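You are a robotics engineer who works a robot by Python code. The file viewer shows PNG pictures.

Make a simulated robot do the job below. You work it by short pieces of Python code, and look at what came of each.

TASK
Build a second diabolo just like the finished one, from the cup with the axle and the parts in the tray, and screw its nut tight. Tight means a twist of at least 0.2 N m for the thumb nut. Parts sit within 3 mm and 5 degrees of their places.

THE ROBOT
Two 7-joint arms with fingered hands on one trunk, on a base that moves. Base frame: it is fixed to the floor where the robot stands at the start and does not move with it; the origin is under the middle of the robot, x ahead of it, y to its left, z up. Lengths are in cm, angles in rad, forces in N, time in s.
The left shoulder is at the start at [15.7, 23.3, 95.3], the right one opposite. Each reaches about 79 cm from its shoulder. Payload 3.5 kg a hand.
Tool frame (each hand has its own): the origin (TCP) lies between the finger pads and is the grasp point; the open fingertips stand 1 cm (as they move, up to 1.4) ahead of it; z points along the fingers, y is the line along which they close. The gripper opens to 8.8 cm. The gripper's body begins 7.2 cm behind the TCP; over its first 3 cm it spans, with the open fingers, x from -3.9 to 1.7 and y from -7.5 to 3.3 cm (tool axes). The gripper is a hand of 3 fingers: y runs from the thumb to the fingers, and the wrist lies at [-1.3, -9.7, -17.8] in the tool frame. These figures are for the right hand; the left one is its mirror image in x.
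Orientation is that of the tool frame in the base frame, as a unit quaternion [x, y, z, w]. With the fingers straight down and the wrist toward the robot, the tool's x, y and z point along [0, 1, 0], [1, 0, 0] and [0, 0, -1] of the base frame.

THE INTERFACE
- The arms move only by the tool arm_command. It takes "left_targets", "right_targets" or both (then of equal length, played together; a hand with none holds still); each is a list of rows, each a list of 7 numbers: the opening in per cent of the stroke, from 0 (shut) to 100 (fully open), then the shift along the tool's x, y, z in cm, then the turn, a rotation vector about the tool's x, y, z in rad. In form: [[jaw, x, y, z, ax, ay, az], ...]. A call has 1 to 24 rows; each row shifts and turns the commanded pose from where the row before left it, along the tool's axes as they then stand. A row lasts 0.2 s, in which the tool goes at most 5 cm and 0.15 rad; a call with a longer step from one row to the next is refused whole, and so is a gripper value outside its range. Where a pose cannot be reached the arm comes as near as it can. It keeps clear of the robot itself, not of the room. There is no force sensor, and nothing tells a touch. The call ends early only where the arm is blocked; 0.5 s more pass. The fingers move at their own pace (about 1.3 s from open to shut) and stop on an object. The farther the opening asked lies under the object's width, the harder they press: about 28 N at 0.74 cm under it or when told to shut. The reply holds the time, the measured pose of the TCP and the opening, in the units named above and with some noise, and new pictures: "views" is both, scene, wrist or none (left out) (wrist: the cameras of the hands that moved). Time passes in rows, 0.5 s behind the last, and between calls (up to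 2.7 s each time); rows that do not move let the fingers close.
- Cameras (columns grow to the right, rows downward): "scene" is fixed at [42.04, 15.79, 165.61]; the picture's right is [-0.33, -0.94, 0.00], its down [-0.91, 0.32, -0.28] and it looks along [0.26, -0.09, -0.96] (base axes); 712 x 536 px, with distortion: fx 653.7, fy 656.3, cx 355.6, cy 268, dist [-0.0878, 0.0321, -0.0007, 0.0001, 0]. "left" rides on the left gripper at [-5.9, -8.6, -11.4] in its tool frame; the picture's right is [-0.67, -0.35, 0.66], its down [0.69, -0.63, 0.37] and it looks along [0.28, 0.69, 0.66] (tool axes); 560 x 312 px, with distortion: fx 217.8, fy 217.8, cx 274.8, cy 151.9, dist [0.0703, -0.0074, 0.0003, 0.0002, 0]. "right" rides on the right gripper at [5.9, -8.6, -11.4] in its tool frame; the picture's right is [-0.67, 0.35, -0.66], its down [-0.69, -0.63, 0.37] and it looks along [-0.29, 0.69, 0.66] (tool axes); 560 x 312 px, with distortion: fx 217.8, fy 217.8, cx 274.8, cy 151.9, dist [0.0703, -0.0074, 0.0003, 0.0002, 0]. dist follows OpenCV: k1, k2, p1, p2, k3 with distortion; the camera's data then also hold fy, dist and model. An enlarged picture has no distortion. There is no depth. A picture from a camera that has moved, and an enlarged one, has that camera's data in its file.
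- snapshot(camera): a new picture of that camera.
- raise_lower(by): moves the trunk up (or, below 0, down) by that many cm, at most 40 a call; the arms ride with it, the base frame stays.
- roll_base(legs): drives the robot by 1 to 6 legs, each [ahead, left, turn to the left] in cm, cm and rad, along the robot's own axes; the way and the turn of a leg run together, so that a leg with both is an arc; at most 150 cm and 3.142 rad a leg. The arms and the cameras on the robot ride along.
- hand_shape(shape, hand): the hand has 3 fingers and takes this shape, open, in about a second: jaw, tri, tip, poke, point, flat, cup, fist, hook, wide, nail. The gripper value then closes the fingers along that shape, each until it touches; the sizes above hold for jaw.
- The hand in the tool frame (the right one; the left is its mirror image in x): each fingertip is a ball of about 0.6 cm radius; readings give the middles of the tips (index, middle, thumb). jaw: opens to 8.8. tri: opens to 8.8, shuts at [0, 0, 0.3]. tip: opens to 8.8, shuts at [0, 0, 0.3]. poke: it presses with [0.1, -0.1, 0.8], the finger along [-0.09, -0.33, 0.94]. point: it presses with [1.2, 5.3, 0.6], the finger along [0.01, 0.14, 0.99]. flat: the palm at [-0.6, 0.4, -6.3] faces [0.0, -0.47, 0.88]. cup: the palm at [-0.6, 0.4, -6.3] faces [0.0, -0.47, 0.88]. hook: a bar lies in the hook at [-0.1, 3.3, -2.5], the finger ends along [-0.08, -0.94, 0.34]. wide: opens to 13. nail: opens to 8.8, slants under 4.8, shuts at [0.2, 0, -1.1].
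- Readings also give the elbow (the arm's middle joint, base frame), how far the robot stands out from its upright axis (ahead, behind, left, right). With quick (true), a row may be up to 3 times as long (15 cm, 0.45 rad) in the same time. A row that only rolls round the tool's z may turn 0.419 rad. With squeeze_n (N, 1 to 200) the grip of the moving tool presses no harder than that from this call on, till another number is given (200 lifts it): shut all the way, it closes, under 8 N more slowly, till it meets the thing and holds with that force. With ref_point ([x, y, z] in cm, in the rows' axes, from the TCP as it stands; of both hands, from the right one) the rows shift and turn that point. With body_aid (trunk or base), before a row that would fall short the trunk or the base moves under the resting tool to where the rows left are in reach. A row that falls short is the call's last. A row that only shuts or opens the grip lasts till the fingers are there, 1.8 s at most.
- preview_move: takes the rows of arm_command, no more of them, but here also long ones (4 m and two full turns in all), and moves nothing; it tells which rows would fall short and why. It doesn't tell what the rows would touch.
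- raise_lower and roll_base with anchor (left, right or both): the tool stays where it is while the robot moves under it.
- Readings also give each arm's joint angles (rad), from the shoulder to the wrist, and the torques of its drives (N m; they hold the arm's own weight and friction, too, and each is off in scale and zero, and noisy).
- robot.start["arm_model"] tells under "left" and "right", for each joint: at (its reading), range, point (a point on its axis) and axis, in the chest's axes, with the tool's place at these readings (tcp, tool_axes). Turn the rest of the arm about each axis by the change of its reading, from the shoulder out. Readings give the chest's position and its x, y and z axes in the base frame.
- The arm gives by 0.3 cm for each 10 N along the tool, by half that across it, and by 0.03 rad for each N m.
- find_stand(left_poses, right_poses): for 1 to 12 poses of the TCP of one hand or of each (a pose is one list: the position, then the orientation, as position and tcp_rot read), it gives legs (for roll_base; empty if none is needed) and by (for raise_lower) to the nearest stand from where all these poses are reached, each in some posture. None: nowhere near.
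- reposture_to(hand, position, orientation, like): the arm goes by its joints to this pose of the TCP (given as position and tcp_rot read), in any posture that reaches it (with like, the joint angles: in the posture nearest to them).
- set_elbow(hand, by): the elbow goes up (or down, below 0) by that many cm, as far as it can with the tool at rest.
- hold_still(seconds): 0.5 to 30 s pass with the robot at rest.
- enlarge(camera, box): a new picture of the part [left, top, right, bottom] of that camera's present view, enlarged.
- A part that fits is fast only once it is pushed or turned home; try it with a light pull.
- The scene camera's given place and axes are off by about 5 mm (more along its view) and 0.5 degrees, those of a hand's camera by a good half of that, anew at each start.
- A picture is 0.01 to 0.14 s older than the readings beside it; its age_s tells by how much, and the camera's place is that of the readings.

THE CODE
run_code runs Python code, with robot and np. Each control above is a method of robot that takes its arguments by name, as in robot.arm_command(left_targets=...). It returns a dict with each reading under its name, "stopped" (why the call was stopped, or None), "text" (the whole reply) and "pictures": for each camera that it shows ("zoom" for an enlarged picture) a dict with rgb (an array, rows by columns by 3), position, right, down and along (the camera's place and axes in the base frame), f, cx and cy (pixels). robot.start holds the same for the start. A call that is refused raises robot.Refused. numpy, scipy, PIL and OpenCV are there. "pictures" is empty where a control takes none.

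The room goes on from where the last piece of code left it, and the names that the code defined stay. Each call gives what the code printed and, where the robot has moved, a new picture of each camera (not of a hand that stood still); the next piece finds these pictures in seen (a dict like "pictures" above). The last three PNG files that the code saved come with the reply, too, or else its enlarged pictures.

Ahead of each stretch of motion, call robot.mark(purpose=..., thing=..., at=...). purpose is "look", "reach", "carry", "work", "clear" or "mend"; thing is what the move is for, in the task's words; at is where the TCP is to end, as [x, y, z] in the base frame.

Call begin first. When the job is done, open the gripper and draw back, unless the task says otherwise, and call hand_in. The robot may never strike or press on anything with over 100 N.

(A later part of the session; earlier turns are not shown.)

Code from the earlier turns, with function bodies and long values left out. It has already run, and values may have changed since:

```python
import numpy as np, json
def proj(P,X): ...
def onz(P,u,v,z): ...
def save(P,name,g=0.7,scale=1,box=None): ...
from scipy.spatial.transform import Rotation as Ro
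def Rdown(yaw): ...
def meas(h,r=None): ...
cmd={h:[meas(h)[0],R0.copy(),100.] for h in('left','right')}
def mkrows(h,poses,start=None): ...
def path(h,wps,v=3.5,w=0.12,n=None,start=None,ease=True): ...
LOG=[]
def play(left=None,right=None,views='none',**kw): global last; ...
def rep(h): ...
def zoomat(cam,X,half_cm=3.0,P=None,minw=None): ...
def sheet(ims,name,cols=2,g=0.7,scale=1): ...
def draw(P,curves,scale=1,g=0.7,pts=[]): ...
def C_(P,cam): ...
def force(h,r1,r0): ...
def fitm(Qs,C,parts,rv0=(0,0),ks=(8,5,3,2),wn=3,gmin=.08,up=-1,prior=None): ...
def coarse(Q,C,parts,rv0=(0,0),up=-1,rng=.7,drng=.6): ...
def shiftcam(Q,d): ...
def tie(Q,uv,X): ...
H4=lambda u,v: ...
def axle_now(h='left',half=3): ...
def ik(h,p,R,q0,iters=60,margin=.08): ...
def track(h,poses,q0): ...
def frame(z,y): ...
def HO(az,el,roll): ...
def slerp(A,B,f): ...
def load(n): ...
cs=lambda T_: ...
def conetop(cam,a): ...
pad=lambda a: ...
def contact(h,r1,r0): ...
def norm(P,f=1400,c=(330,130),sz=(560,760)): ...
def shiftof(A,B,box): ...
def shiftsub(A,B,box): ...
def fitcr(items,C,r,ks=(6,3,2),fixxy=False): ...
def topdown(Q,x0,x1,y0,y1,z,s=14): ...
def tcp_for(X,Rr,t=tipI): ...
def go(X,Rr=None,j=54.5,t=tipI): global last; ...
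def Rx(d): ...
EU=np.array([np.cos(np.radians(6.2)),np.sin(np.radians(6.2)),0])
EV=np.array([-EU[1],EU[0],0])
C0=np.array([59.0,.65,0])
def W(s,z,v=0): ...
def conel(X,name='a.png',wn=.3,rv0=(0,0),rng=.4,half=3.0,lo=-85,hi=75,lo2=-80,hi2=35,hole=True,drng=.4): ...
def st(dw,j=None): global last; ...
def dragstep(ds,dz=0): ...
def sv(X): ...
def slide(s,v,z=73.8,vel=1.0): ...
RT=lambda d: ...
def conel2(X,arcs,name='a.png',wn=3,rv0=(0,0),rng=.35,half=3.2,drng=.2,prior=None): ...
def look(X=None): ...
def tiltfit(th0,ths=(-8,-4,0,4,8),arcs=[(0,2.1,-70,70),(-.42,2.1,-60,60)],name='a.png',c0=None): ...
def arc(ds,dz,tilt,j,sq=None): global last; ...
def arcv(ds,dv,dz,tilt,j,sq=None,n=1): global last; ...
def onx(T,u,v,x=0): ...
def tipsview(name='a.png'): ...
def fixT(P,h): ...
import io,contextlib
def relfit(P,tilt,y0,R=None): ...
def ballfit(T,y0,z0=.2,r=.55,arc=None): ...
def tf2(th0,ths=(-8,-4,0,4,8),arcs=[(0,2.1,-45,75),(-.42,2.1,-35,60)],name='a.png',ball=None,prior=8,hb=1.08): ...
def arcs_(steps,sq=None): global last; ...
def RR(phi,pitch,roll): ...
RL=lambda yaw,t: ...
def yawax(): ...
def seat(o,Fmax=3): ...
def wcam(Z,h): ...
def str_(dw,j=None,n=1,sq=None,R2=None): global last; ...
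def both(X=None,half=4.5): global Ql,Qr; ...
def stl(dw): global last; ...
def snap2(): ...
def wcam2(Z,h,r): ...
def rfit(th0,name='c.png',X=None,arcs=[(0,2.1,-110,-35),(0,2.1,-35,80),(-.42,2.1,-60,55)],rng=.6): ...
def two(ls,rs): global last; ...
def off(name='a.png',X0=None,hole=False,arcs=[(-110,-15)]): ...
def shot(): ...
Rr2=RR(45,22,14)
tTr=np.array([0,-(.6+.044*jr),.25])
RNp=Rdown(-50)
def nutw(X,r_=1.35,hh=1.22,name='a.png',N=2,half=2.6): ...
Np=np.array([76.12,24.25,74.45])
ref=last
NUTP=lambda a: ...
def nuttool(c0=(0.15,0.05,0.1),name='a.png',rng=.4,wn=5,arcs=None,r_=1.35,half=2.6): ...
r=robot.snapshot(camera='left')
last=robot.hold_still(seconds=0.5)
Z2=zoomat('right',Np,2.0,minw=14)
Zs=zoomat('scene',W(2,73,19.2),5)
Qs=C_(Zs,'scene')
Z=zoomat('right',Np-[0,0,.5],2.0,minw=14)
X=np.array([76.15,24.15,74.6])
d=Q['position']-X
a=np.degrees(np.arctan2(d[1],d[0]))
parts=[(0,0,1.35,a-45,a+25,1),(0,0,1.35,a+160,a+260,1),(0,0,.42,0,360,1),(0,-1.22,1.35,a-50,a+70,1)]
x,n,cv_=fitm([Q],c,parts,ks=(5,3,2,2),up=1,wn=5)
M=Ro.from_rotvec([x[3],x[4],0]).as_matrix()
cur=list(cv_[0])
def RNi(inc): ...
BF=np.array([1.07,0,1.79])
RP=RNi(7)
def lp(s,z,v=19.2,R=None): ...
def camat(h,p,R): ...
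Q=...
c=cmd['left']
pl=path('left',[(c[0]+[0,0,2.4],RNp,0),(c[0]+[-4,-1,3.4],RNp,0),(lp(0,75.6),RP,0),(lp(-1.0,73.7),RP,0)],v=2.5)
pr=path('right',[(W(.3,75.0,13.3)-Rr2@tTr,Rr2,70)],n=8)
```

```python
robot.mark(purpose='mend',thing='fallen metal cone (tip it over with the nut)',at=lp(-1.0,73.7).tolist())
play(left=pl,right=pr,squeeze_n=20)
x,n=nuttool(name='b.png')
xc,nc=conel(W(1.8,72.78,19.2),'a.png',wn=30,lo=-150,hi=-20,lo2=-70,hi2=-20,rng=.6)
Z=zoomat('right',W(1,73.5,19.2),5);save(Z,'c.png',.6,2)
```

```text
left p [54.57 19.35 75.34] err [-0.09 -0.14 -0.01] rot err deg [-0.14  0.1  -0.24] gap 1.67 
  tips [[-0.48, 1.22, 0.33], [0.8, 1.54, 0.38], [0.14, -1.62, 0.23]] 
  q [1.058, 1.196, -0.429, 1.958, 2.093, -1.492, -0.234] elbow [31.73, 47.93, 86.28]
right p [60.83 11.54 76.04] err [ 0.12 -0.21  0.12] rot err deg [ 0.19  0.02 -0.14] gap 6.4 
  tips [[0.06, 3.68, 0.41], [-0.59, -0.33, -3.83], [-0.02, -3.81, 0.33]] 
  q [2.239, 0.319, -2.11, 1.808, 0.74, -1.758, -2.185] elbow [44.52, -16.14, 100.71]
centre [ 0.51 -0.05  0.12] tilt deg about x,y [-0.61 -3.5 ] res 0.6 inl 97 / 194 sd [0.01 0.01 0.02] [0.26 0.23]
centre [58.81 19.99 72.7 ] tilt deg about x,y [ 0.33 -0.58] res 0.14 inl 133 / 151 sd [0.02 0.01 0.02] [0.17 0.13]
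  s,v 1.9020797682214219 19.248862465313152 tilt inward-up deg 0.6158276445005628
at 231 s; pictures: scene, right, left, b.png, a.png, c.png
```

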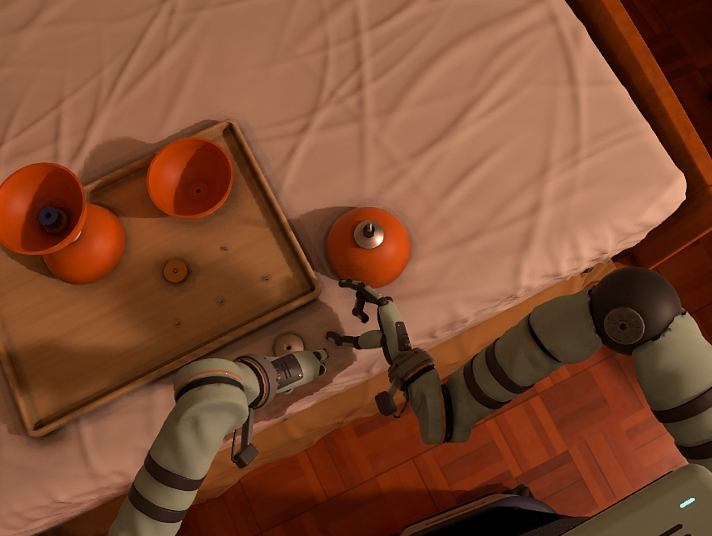

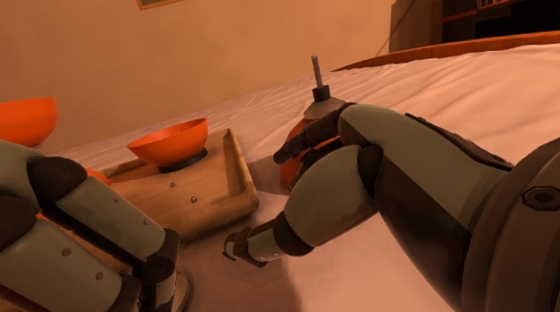

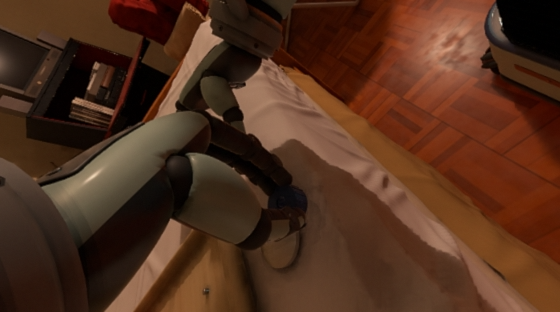

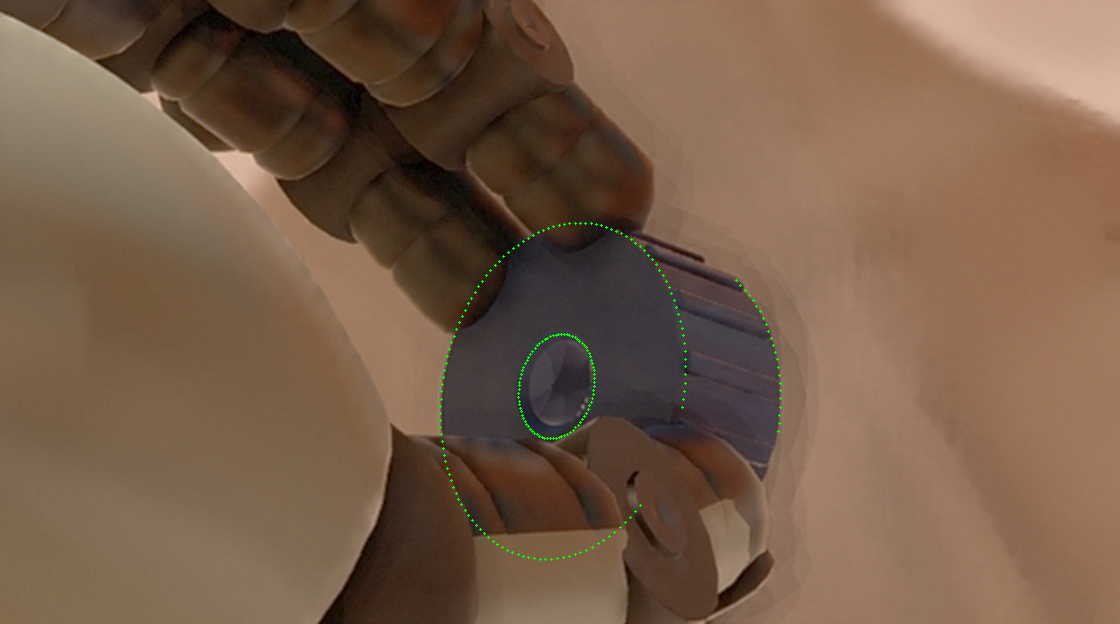

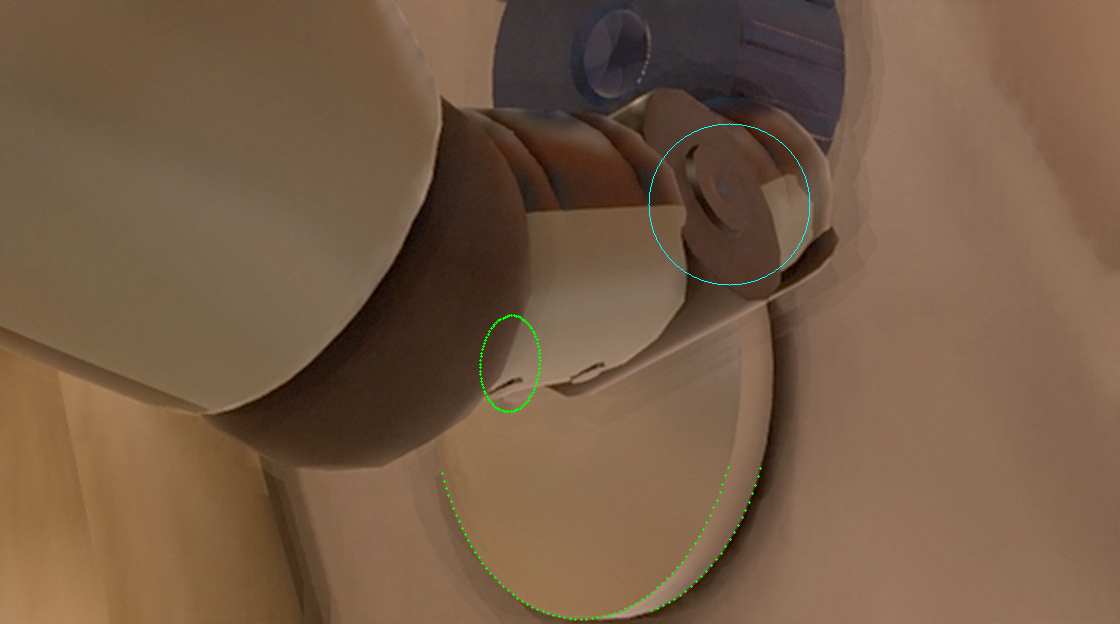

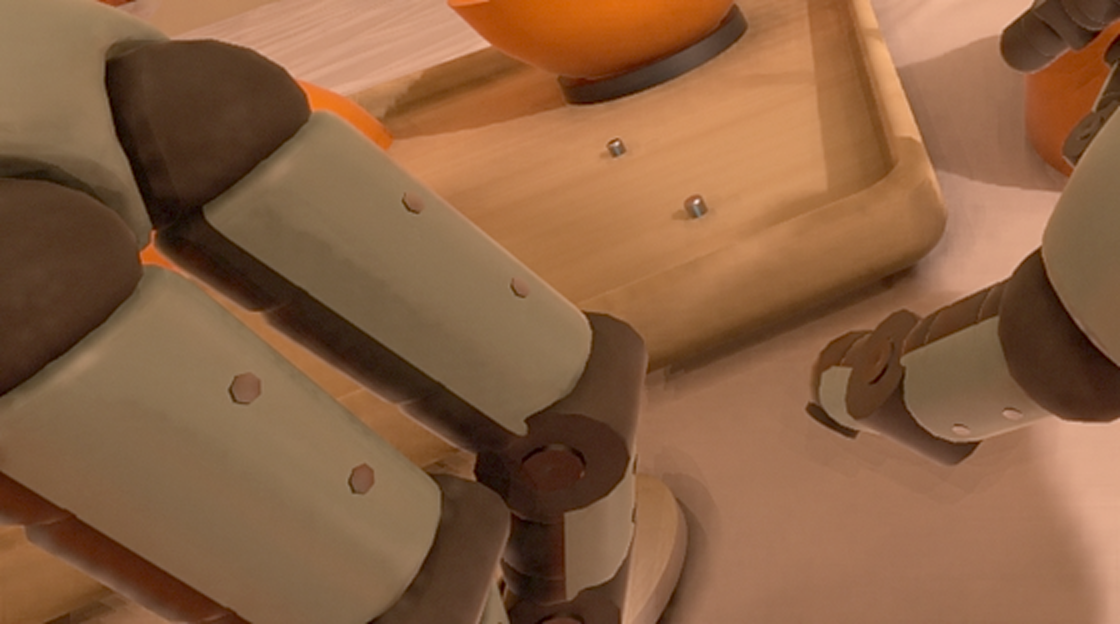

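```python
ARCN=[(0,0,1.35,-75,-10,1),(0,0,1.35,150,215,1),(0,0,.42,0,360,1),(0,-1.28,1.35,150,215,1)]
for k in range(2):
    x,n=nuttool(c0=(.45,-.05,.1),name='b.png',arcs=ARCN,wn=1)
Z=zoomat('left',meas('left')[0],2.6);save(Z,'a.png',.45,2)
```

```text
centre [0.51 0.03 0.12] tilt deg about x,y [ 3.65 -1.31] res 0.27 inl 100 / 143 sd [0.01 0.01 0.02] [0.42 0.22]
centre [0.52 0.04 0.14] tilt deg about x,y [ 3.51 -1.7 ] res 0.31 inl 101 / 144 sd [0.01 0.01 0.02] [0.55 0.22]
at 231 s; pictures: b.png, a.png
```

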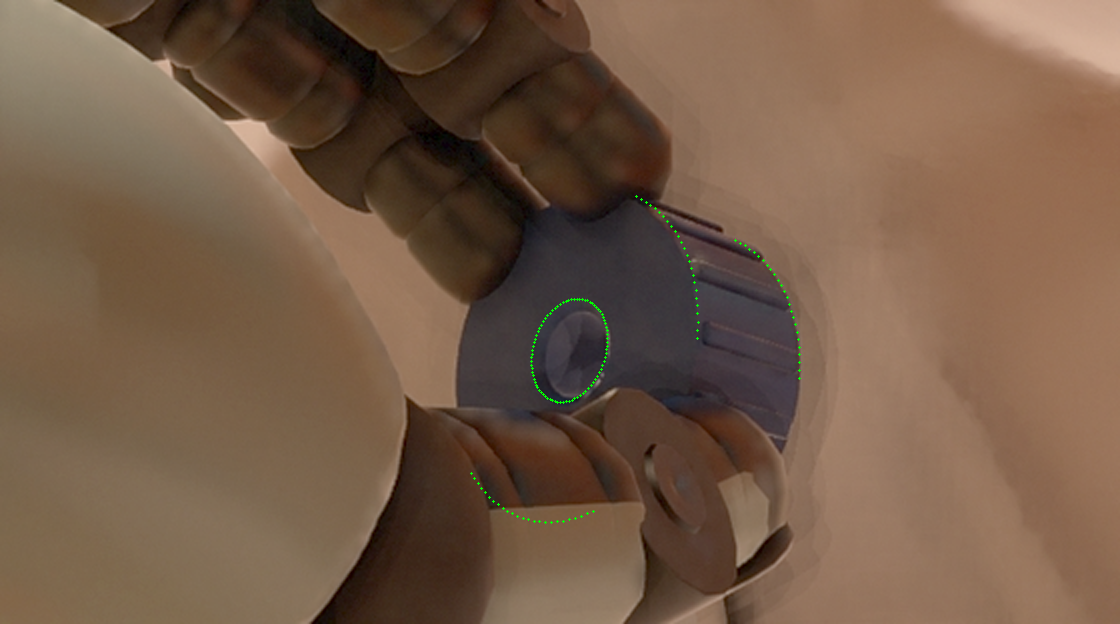

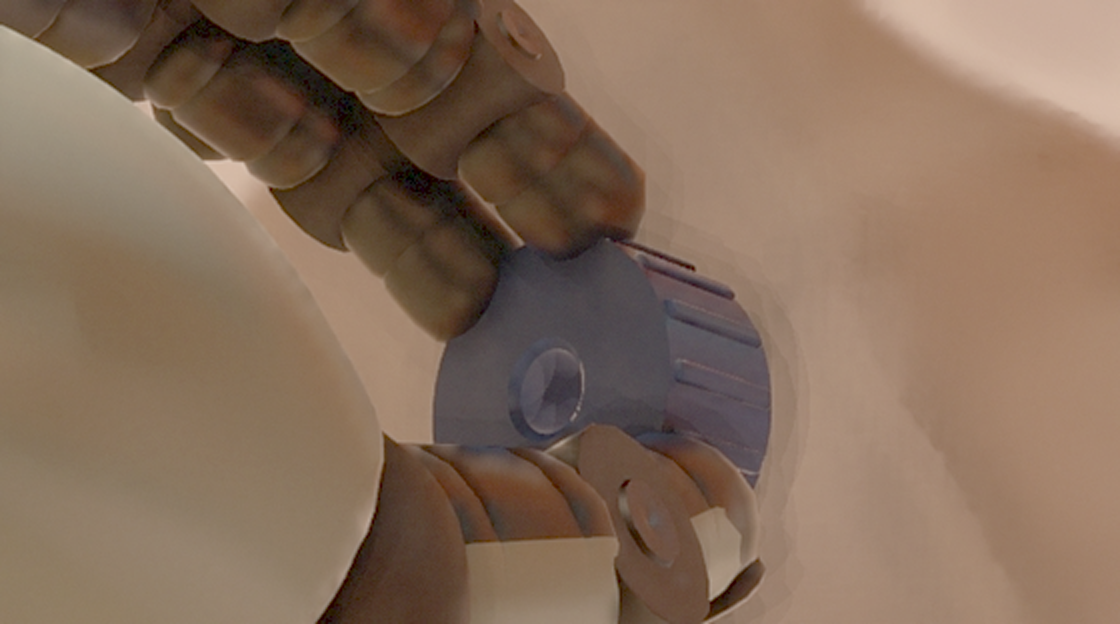

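```python
BF=np.array([1.29,0.03,1.90]);BR=np.array([-.35,0.03,1.88])
def sn(ds,dz,dv=0,n=1,R=None):
    global last
    c=cmd['left'];d=EU*ds+EV*dv+[0,0,dz]
    ps=[(c[0]+d*(k+1)/n,c[1],c[2]) for k in range(n)]
    last=robot.arm_command(left_targets=mkrows('left',ps));LOG.append(last);cmd['left']=list(ps[-1])
    p,R=meas('left');F=sv(force('left',last,ref)[0]+C0)
    print('BF',sv(p+R@BF),'cmd',sv(cmd['left'][0]+cmd['left'][1]@BF),'BRz',round((p+R@BR)[2],2),'F',F,last['left_fingertips'],last['stopped']);return F
ref=last
sn(.25,-.75,.12,n=2);ref=last
for k in range(4):
    F=sn(0,-.14)
    if F[2]>1.8: break
x,n=nuttool(c0=(.5,0,.12),name='b.png',arcs=[(0,0,1.35,-75,-10,1)][:0]+ARCN[1:],wn=1)
```

```text
BF [-0.66 19.23 72.98] cmd [-0.52 19.29 72.87] BRz 72.8 F [ 0.06 -0.15 -0.09] [[-0.48, 1.22, 0.33], [0.8, 1.54, 0.38], [0.14, -1.62, 0.23]] None
BF [-0.63 19.08 72.76] cmd [-0.52 19.29 72.73] BRz 72.58 F [-0.08  0.32  0.11] [[-0.48, 1.22, 0.33], [0.8, 1.54, 0.38], [-0.06, -1.73, 0.09]] None
BF [-0.76 19.08 72.72] cmd [-0.52 19.29 72.59] BRz 72.54 F [ 0.16  0.06 -0.17] [[-0.48, 1.22, 0.33], [0.83, 1.36, 0.35], [-0.11, -1.69, 0.3]] None
BF [-0.68 19.29 72.56] cmd [-0.52 19.29 72.45] BRz 72.38 F [ 0.03  0.1  -0.16] [[-0.48, 1.22, 0.33], [0.83, 1.36, 0.35], [-0.11, -1.69, 0.3]] None
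BF [-0.58 19.19 72.5 ] cmd [-0.52 19.29 72.31] BRz 72.32 F [ 0.27 -0.55 -0.82] [[-0.48, 1.22, 0.33], [0.83, 1.36, 0.35], [-0.11, -1.69, 0.3]] None
centre [ 0.41 -0.05  0.08] tilt deg about x,y [-1.95 -0.57] res 0.28 inl 97 / 132 sd [0.01 0.01 0.02] [0.48 0.27]
at 234 s; pictures: scene, left, b.png
```

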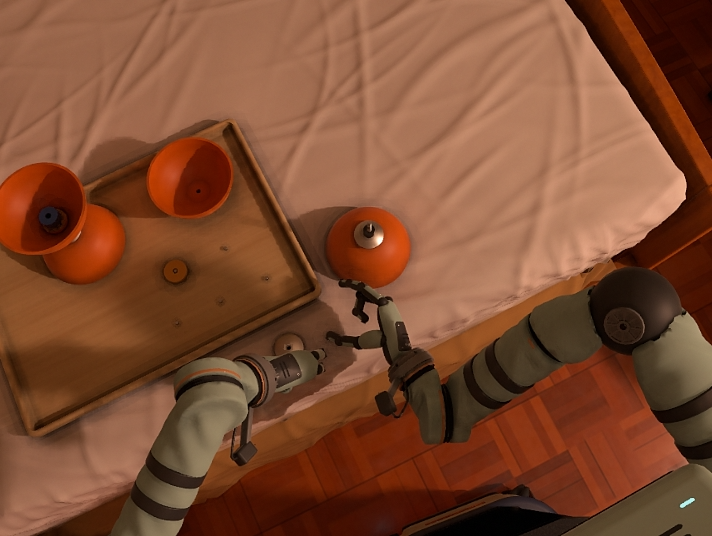

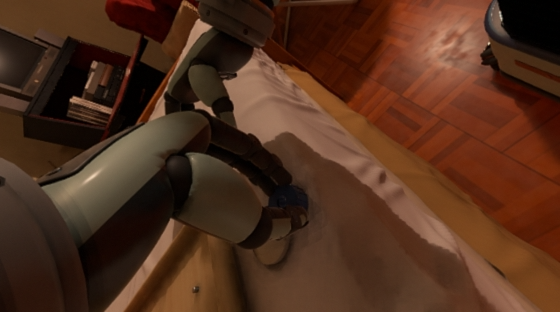

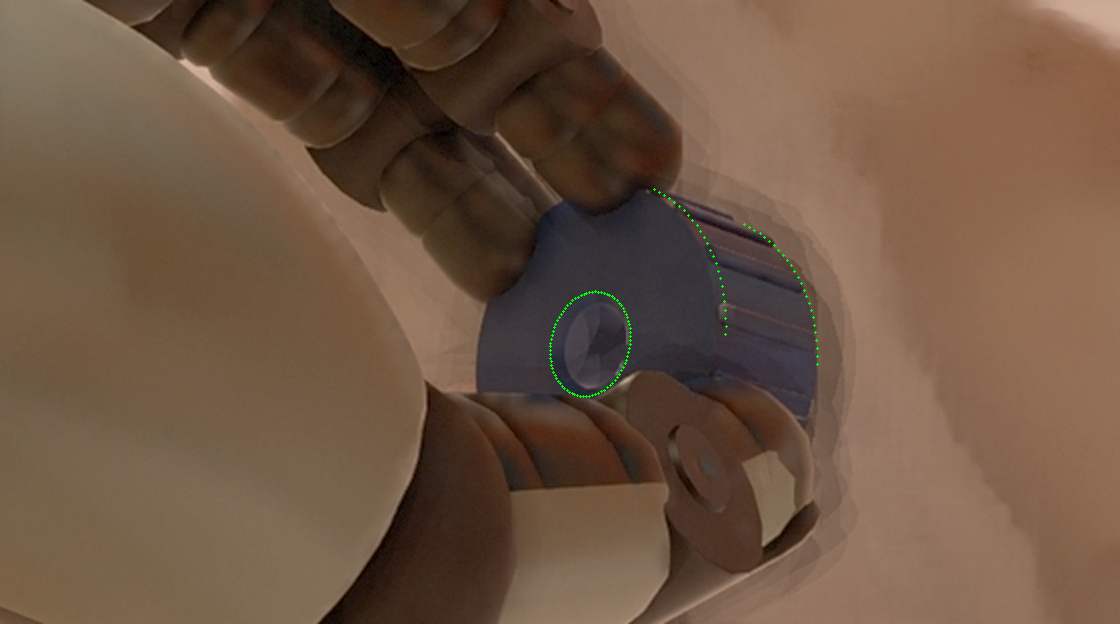

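```python
ARCN=[(0,0,1.35,50,75,1),(0,0,1.35,150,215,1),(0,0,.42,0,360,1),(0,-1.28,1.35,150,215,1)]
def nutcone(Xc,th=0,carc=[(0,-175,-20),(-.42,-85,-10)],rng=.4,wn=20,c0=(.45,0,.1)):
    p,R=meas('left');Z=zoomat('left',(p+Xc)/2,3.6);Q,p,R=wcam(Z,'left');T=fixT(Z,'left')
    s=io.StringIO()
    with contextlib.redirect_stdout(s):
        c=coarse(T,c0,ARCN,up=-1,rng=.3,drng=.2);x,n,cv1=fitm([T],c,ARCN,ks=(4,3,2,2),up=-1,wn=1)
        rv=np.cross([0,0,1],EU)*np.radians(th);M=Ro.from_rotvec(rv).as_matrix();d=M.T@(Q['position']-Xc);a=np.degrees(np.arctan2(d[1],d[0]))
        parts=[(0,h,2.1,a+a0,a+a1,1) for h,a0,a1 in carc]
        c=coarse(Q,Xc,parts,up=1,rng=rng,drng=.2,rv0=rv[:2]);xc,nc,cv2_=fitm([Q],c,parts,ks=(4,3,2,2),up=1,wn=wn,rv0=rv[:2])
    nw=R@n;top=p+R@x[:3];e=EU-nw*(nw@EU);e/=np.linalg.norm(e);bc=top-1.78*nw
    ec=-(EU-nc*(nc@EU));ec/=np.linalg.norm(ec)
    print('nut tool',x[:3],np.degrees(x[3:]),'incl',np.degrees(np.arcsin(-nw@EU)).round(1),'side',np.degrees(np.arcsin(nw@EV)).round(1),'bossF',sv(bc+.82*e),'bossR',sv(bc-.82*e))
    print('cone',sv(xc[:3]),'tilt',np.degrees(np.arctan2(nc@EU,nc[2])).round(1),'side',np.degrees(np.arcsin(nc@EV)).round(1),'near bottom edge',sv(xc[:3]-.42*nc+2.1*ec),'far bottom',sv(xc[:3]-.42*nc-2.1*ec),[l.split('res')[1].split('sd')[0] for l in s.getvalue().strip().split('\n')])
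    save(draw(Q,[p+c@R.T for c in cv1[0]]+cv2_[0],2,.5),'a.png',1);return xc,nc,bc+.82*e
xc,nc,bf=nutcone(W(1.9,72.75,19.25),carc=[(0,-140,-20),(-.42,-85,-10)])
```

```text
nut tool [0.77 0.39 0.85] [-2.38 -4.76] incl 2.2 side 2.5 bossF [-0.37 18.74 71.71] bossR [-2.   18.73 71.65]
cone [ 5.83 17.25 68.58] tilt -20.3 side 6.5 near bottom edge [ 4.01 17.11 67.47] far bottom [ 7.95 17.29 68.9 ] [' 0.41 inl 81 / 140 ', ' 0.17 inl 45 / 48 ']
at 234 s; pictures: a.png
```

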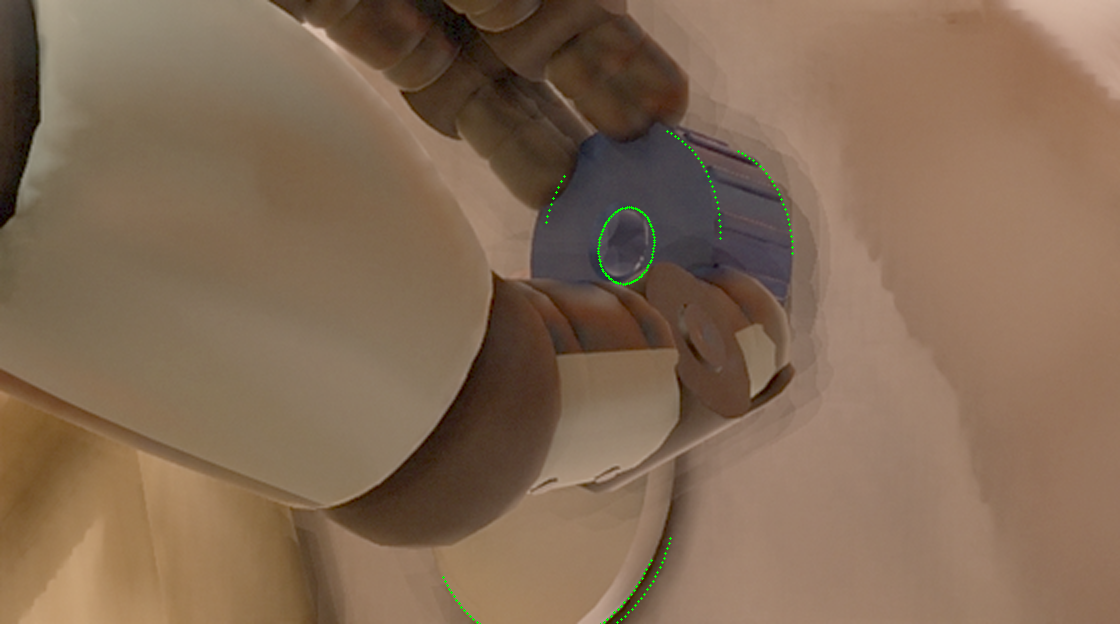

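```python
ARCN=[(0,0,1.35,10,52,1),(0,0,1.35,150,215,1),(0,0,.42,0,360,1),(0,-1.28,1.35,150,215,1)]
NC0=np.array([.43,-.03,.1])
def nutcone(Xc,th=0,carc=[(0,-140,-20),(-.42,-85,-10)],rng=.4,wn=20,pri=3.):
    p,R=meas('left');Z=zoomat('left',p+R@[.4,0,.5],2.4);T=fixT(Z,'left');p1=wcam(Z,'left')[1]
    Z=zoomat('left',Xc,3.2);Q,p,R=wcam(Z,'left')
    s=io.StringIO()
    with contextlib.redirect_stdout(s):
        c=coarse(T,NC0,ARCN,up=-1,rng=.3,drng=0);x,n,cv1=fitm([T],c,ARCN,ks=(4,3,2,2),up=-1,wn=1,prior=np.array([0,0,pri]))
        rv=np.cross([0,0,1],EU)*np.radians(th);M=Ro.from_rotvec(rv).as_matrix();d=M.T@(Q['position']-Xc);a=np.degrees(np.arctan2(d[1],d[0]))
        parts=[(0,h,2.1,a+a0,a+a1,1) for h,a0,a1 in carc]
        c=coarse(Q,Xc,parts,up=1,rng=rng,drng=.2,rv0=rv[:2]);xc,nc,cv2_=fitm([Q],c,parts,ks=(4,3,2,2),up=1,wn=wn,rv0=rv[:2])
    nw=R@n;top=p+R@x[:3];e=EU-nw*(nw@EU);e/=np.linalg.norm(e);bc=top-1.78*nw
    ec=-(EU-nc*(nc@EU));ec/=np.linalg.norm(ec)
    print('nut tool',x[:3],np.degrees(x[3:]),'incl',np.degrees(np.arcsin(-nw@EU)).round(1),'side',np.degrees(np.arcsin(nw@EV)).round(1),'bossF',sv(bc+.82*e),'bossR',sv(bc-.82*e))
    print('cone',sv(xc[:3]),'tilt',np.degrees(np.arctan2(nc@EU,nc[2])).round(1),'side',np.degrees(np.arcsin(nc@EV)).round(1),'near bottom edge',sv(xc[:3]-.42*nc+2.1*ec),'far bottom',sv(xc[:3]-.42*nc-2.1*ec),[l.split('res')[1].split('sd')[0] for l in s.getvalue().strip().split('\n')])
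    sheet([draw(T,cv1[0],1,.45),draw(Q,cv2_[0],1,.45)],'a.png',2,1);return xc,nc,bc+.82*e
for k in range(2): xc,nc,bf=nutcone(W(1.9,72.75,19.25))
```

```text
nut tool [ 0.42 -0.04  0.08] [-1.27 -0.48] incl 6.5 side 1.4 bossF [-0.68 19.2  72.49] bossR [-2.31 19.2  72.31]
cone [ 1.95 19.19 72.69] tilt -0.2 side 0.3 near bottom edge [-0.15 19.19 72.26] far bottom [ 4.05 19.19 72.28] [' 0.25 inl 107 / 142 ', ' 0.01 inl 92 / 102 ']
nut tool [ 0.41 -0.04  0.08] [-1.41 -0.45] incl 6.5 side 1.6 bossF [-0.68 19.2  72.5 ] bossR [-2.31 19.2  72.31]
cone [ 1.97 19.18 72.67] tilt -0.3 side 0.3 near bottom edge [-0.13 19.18 72.24] far bottom [ 4.07 19.18 72.26] [' 0.26 inl 109 / 143 ', ' 0.03 inl 92 / 102 ']
at 234 s; pictures: a.png
```

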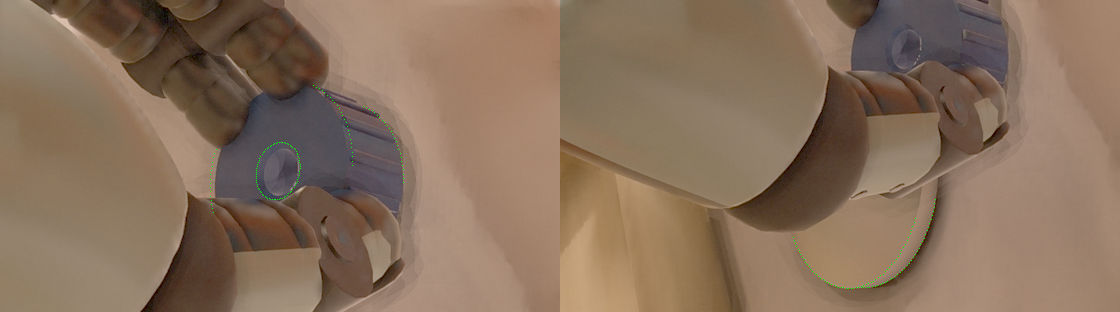

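```python
BF=np.array([1.22,-0.06,1.86]);BR=np.array([-.42,-0.06,1.85])
sn(2.75,-.03,0,n=7)
xc,nc,bf=nutcone(W(4.2,72.7,19.2))
Z=zoomat('right',W(3,73.5,19.2),4);save(Z,'c.png',.6,2)
```

```text
BF [ 2.11 19.45 72.49] cmd [ 2.16 19.38 72.31] BRz 72.3 F [-0.07 -0.05 -1.07] [[-0.48, 1.22, 0.33], [0.81, 1.53, 0.38], [-0.1, -1.73, 0.26]] None
nut tool [0.53 0.03 0.17] [ 0.6  -4.33] incl 2.6 side -0.5 bossF [ 2.1  19.28 72.37] bossR [ 0.46 19.28 72.3 ]
cone [ 4.02 19.28 72.95] tilt -0.0 side 7.2 near bottom edge [ 1.92 19.23 72.53] far bottom [ 6.12 19.23 72.53] [' 0.31 inl 98 / 150 ', ' 0.46 inl 59 / 91 ']
at 235 s; pictures: scene, left, a.png, c.png
```

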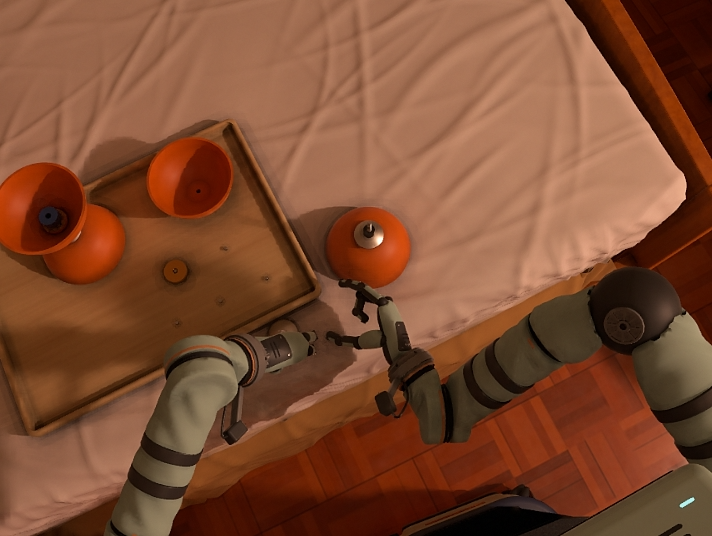

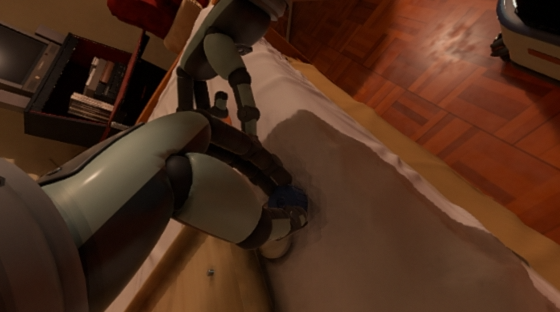

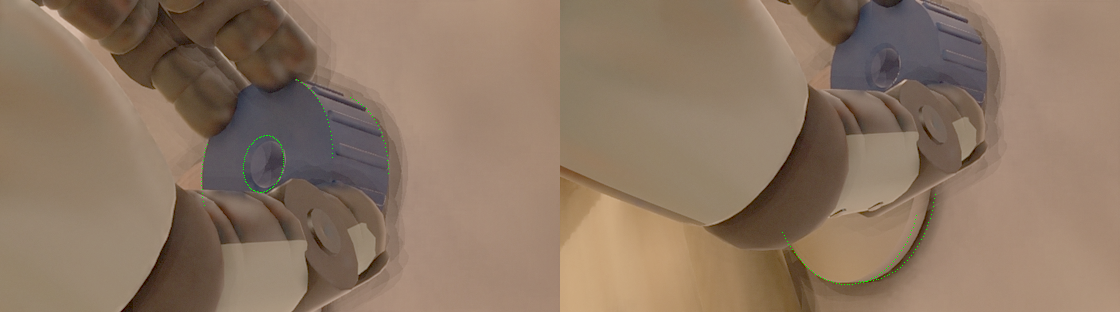

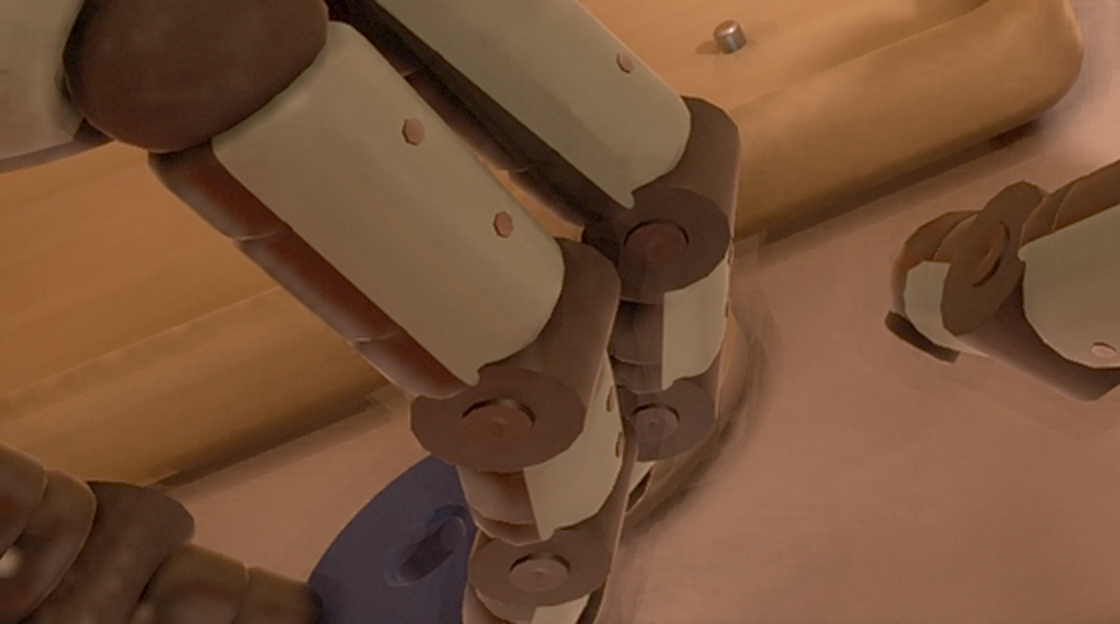

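```python
xc,nc,bf=nutcone(W(4.2,72.7,19.2),wn=1e3,carc=[(0,-130,-20),(-.42,-85,-10)])
Zs=zoomat('scene',W(5.5,73,19.2),4);save(Zs,'c.png',.55,1.5)
Z=zoomat('left',W(5.5,72.7,20.2),2.5);save(Z,'b.png',.45,2)
```

```text
nut tool [0.53 0.03 0.17] [ 0.3  -4.37] incl 2.5 side -0.2 bossF [ 2.1  19.27 72.37] bossR [ 0.47 19.27 72.29]
cone [ 3.16 19.73 73.69] tilt -0.0 side 0.0 near bottom edge [ 1.06 19.73 73.27] far bottom [ 5.26 19.73 73.27] [' 0.44 inl 101 / 151 ', ' 0.49 inl 55 / 93 ']
at 235 s; pictures: a.png, c.png, b.png
```

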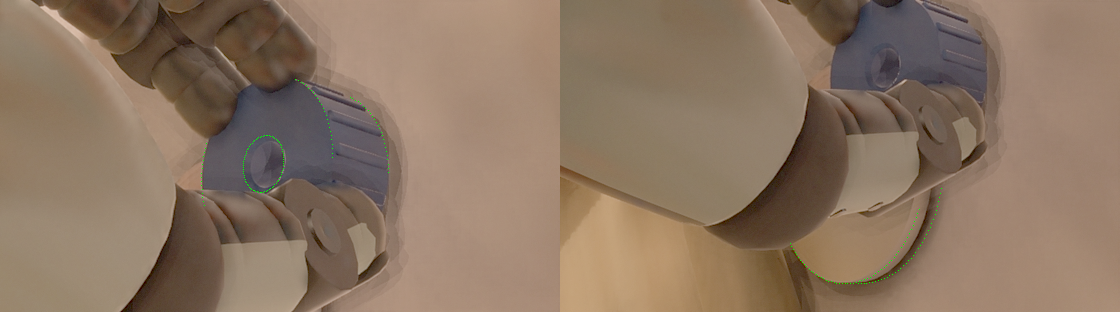

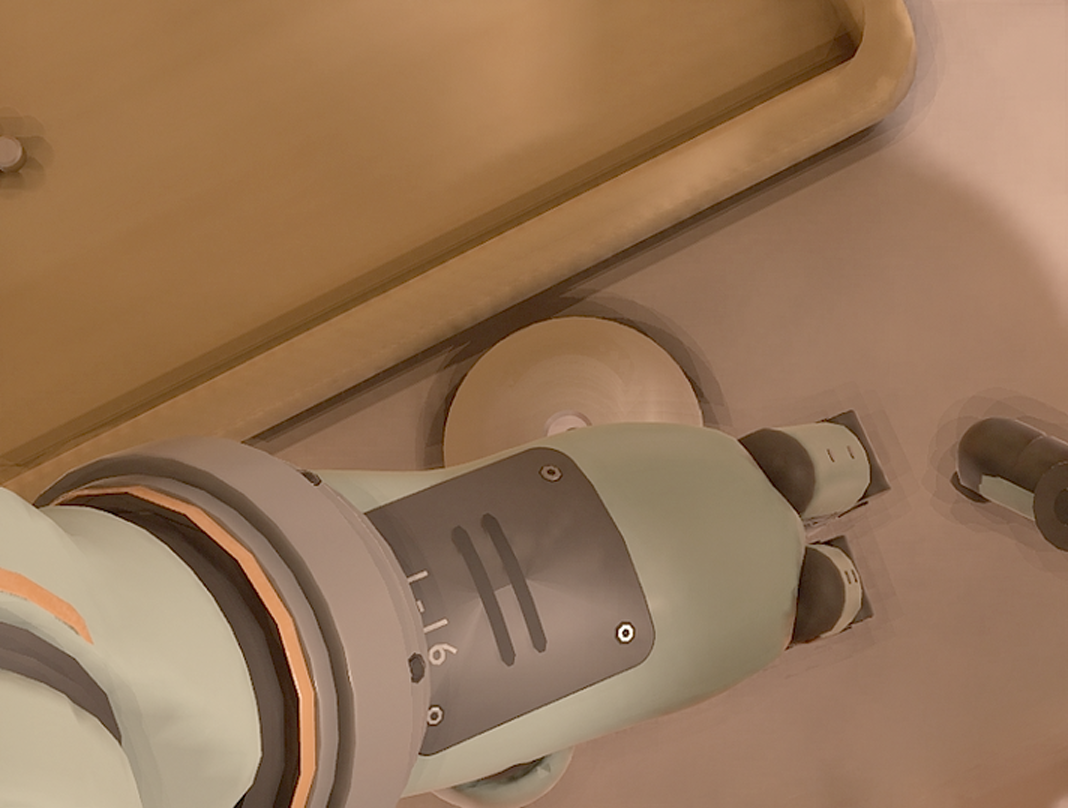

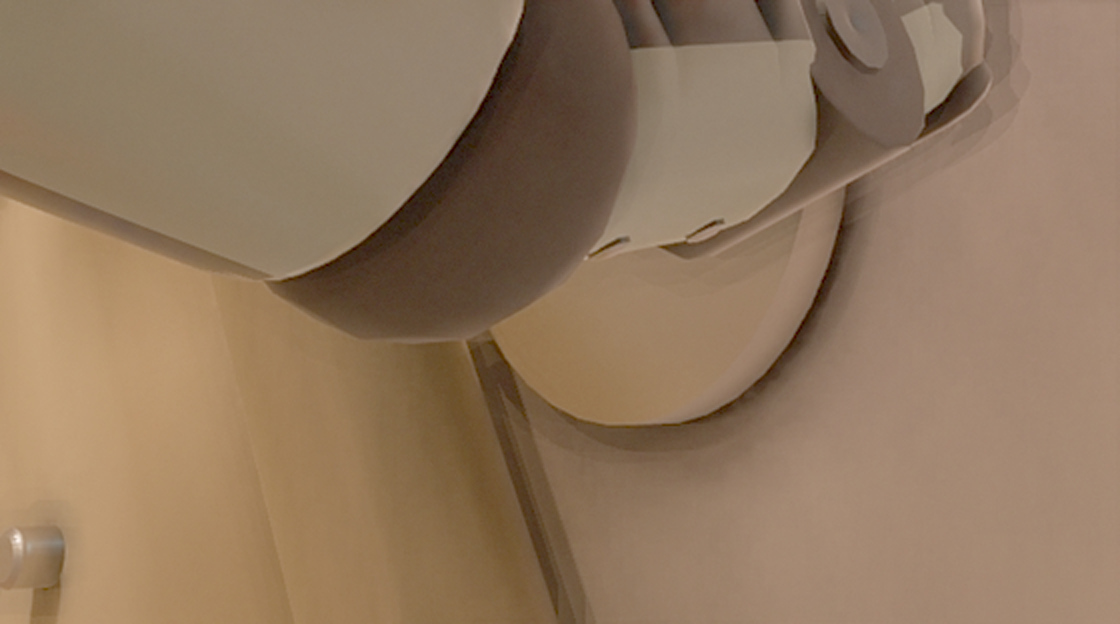

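```python
def scn(th=0,sf=None,name='c.png',arc=(95,235),wn=1e3,X=None,rng=.5):
    Zs=zoomat('scene',W(5.5,73,19.2),4);Qs=C_(Zs,'scene')
    t=np.radians(th);sf=6.5 if sf is None else sf
    n0=EU*np.sin(t)+np.array([0,0,np.cos(t)]);e=-EU*np.cos(t)+np.array([0,0,np.sin(t)])
    X=W(sf,72.36,19.25)+2.1*e+.42*n0 if X is None else X
    rv=np.cross([0,0,1],EU)*t;parts=[(0,0,2.1,6.2-70,6.2+70,1)]
    s=io.StringIO()
    with contextlib.redirect_stdout(s):
        c=coarse(Qs,X,parts,up=1,rng=rng,drng=0,rv0=rv[:2]);x,n,cv_=fitm([Qs],c,parts,ks=(4,3,2,2),up=1,wn=wn,prior=np.array([0,0,100.]),rv0=rv[:2])
    P=W(9.5,73.4,26)
    print('scene cone',sv(x[:3]),'tilt',np.degrees(np.arctan2(n@EU,n[2])).round(1),s.getvalue().split('res')[1].split('sd')[0]);save(draw(Qs,cv_[0],1.5,.55),name,1);return Qs
Qs=C_(Zs,'scene')
A=onz(Qs,245/1.5,440/1.5,72.7);B=onz(Qs,880/1.5,125/1.5,72.7);print(sv(A),sv(B))
Qs=scn()
ref=last
for k in range(3):
    F=sn(.17,0)
    if F[0]<-1.8: break
Qs=scn()
```

```text
[ 6.66 23.93 72.7 ] [ 6.96 12.46 72.7 ]
scene cone [ 4.29 19.16 72.76] tilt 0.0  0.0 inl 77 / 77 
BF [ 2.28 19.35 72.58] cmd [ 2.33 19.38 72.31] BRz 72.39 F [-0.02 -0.16  0.05] [[-0.48, 1.22, 0.33], [0.81, 1.53, 0.38], [-0.1, -1.73, 0.26]] None
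BF [ 2.42 19.41 72.52] cmd [ 2.5  19.38 72.31] BRz 72.33 F [ 0.11 -0.28  0.21] [[-0.48, 1.22, 0.33], [0.81, 1.53, 0.38], [-0.1, -1.73, 0.26]] None
BF [ 2.63 19.22 72.6 ] cmd [ 2.67 19.38 72.31] BRz 72.41 F [-0.67 -0.24  0.07] [[-0.48, 1.22, 0.33], [0.81, 1.53, 0.38], [-0.1, -1.73, 0.26]] None
scene cone [ 4.64 19.09 72.86] tilt 0.0  0.0 inl 77 / 77
at 237 s; pictures: scene, left, c.png
```

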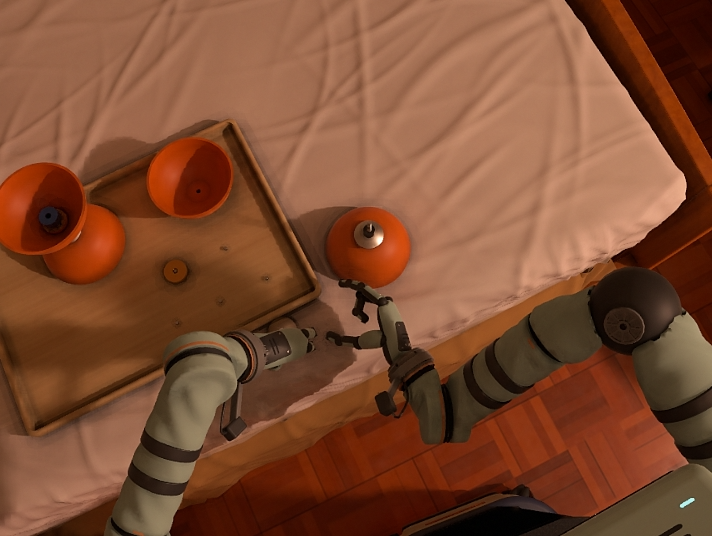

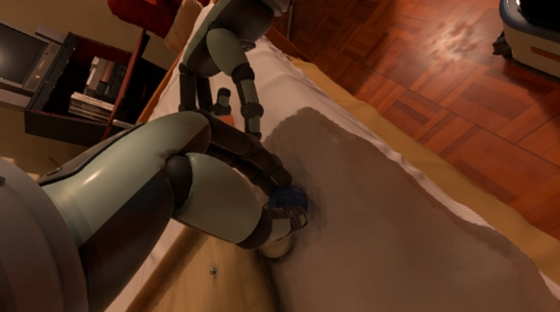

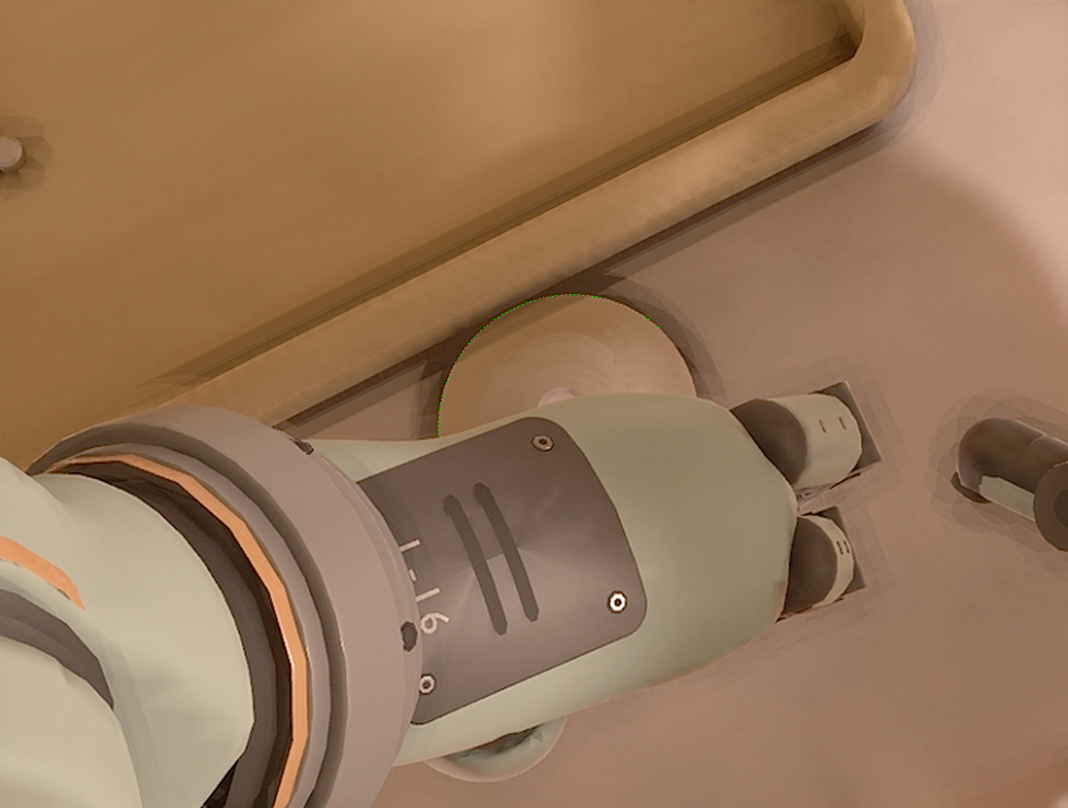

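```python
def nutm(name='b.png',pri=3.):
    global NC0
    p,R=meas('left');Z=zoomat('left',p+R@[.4,0,.5],2.4);T=fixT(Z,'left');Q,p,R=wcam(Z,'left')
    s=io.StringIO()
    with contextlib.redirect_stdout(s):
        c=coarse(T,NC0,ARCN,up=-1,rng=.3,drng=0);x,n,cv1=fitm([T],c,ARCN,ks=(4,3,2,2),up=-1,wn=.5,prior=np.array([0,0,pri]),rv0=NRV)
    nw=R@n;top=p+R@x[:3];e=EU-nw*(nw@EU);e/=np.linalg.norm(e);bc=top-1.78*nw
    print('nut tool',x[:3],np.degrees(x[3:]),'incl',np.degrees(np.arcsin(-nw@EU)).round(1),'side',np.degrees(np.arcsin(nw@EV)).round(1),'bossF',sv(bc+.82*e),'bossR',sv(bc-.82*e),s.getvalue().split('res')[1].split('sd')[0])
    save(draw(T,cv1[0],2,.45),name,1);return x
NRV=(0,-.07);NC0=np.array([.53,.03,.17])
x=nutm()
F=sn(.15,0)
x=nutm();Qs=scn(X=W(4.7,72.78,19.1))
```

```text
nut tool [0.53 0.02 0.16] [ 0.72 -4.34] incl 2.5 side -0.6 bossF [ 2.62 19.16 72.4 ] bossR [ 0.98 19.16 72.33]  0.35 inl 90 / 149 
BF [ 2.68 19.38 72.65] cmd [ 2.82 19.38 72.31] BRz 72.46 F [-3.23 -0.62  1.25] [[-0.48, 1.22, 0.33], [0.95, 1.33, 0.4], [-0.06, -1.6, 0.28]] None
nut tool [0.5  0.04 0.16] [ 0.57 -5.44] incl 1.4 side -0.4 bossF [ 2.56 19.15 72.44] bossR [ 0.92 19.15 72.4 ]  0.33 inl 90 / 141 
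scene cone [ 4.66 19.08 72.77] tilt 0.0  0.01 inl 76 / 77
at 238 s; pictures: scene, b.png, c.png
```

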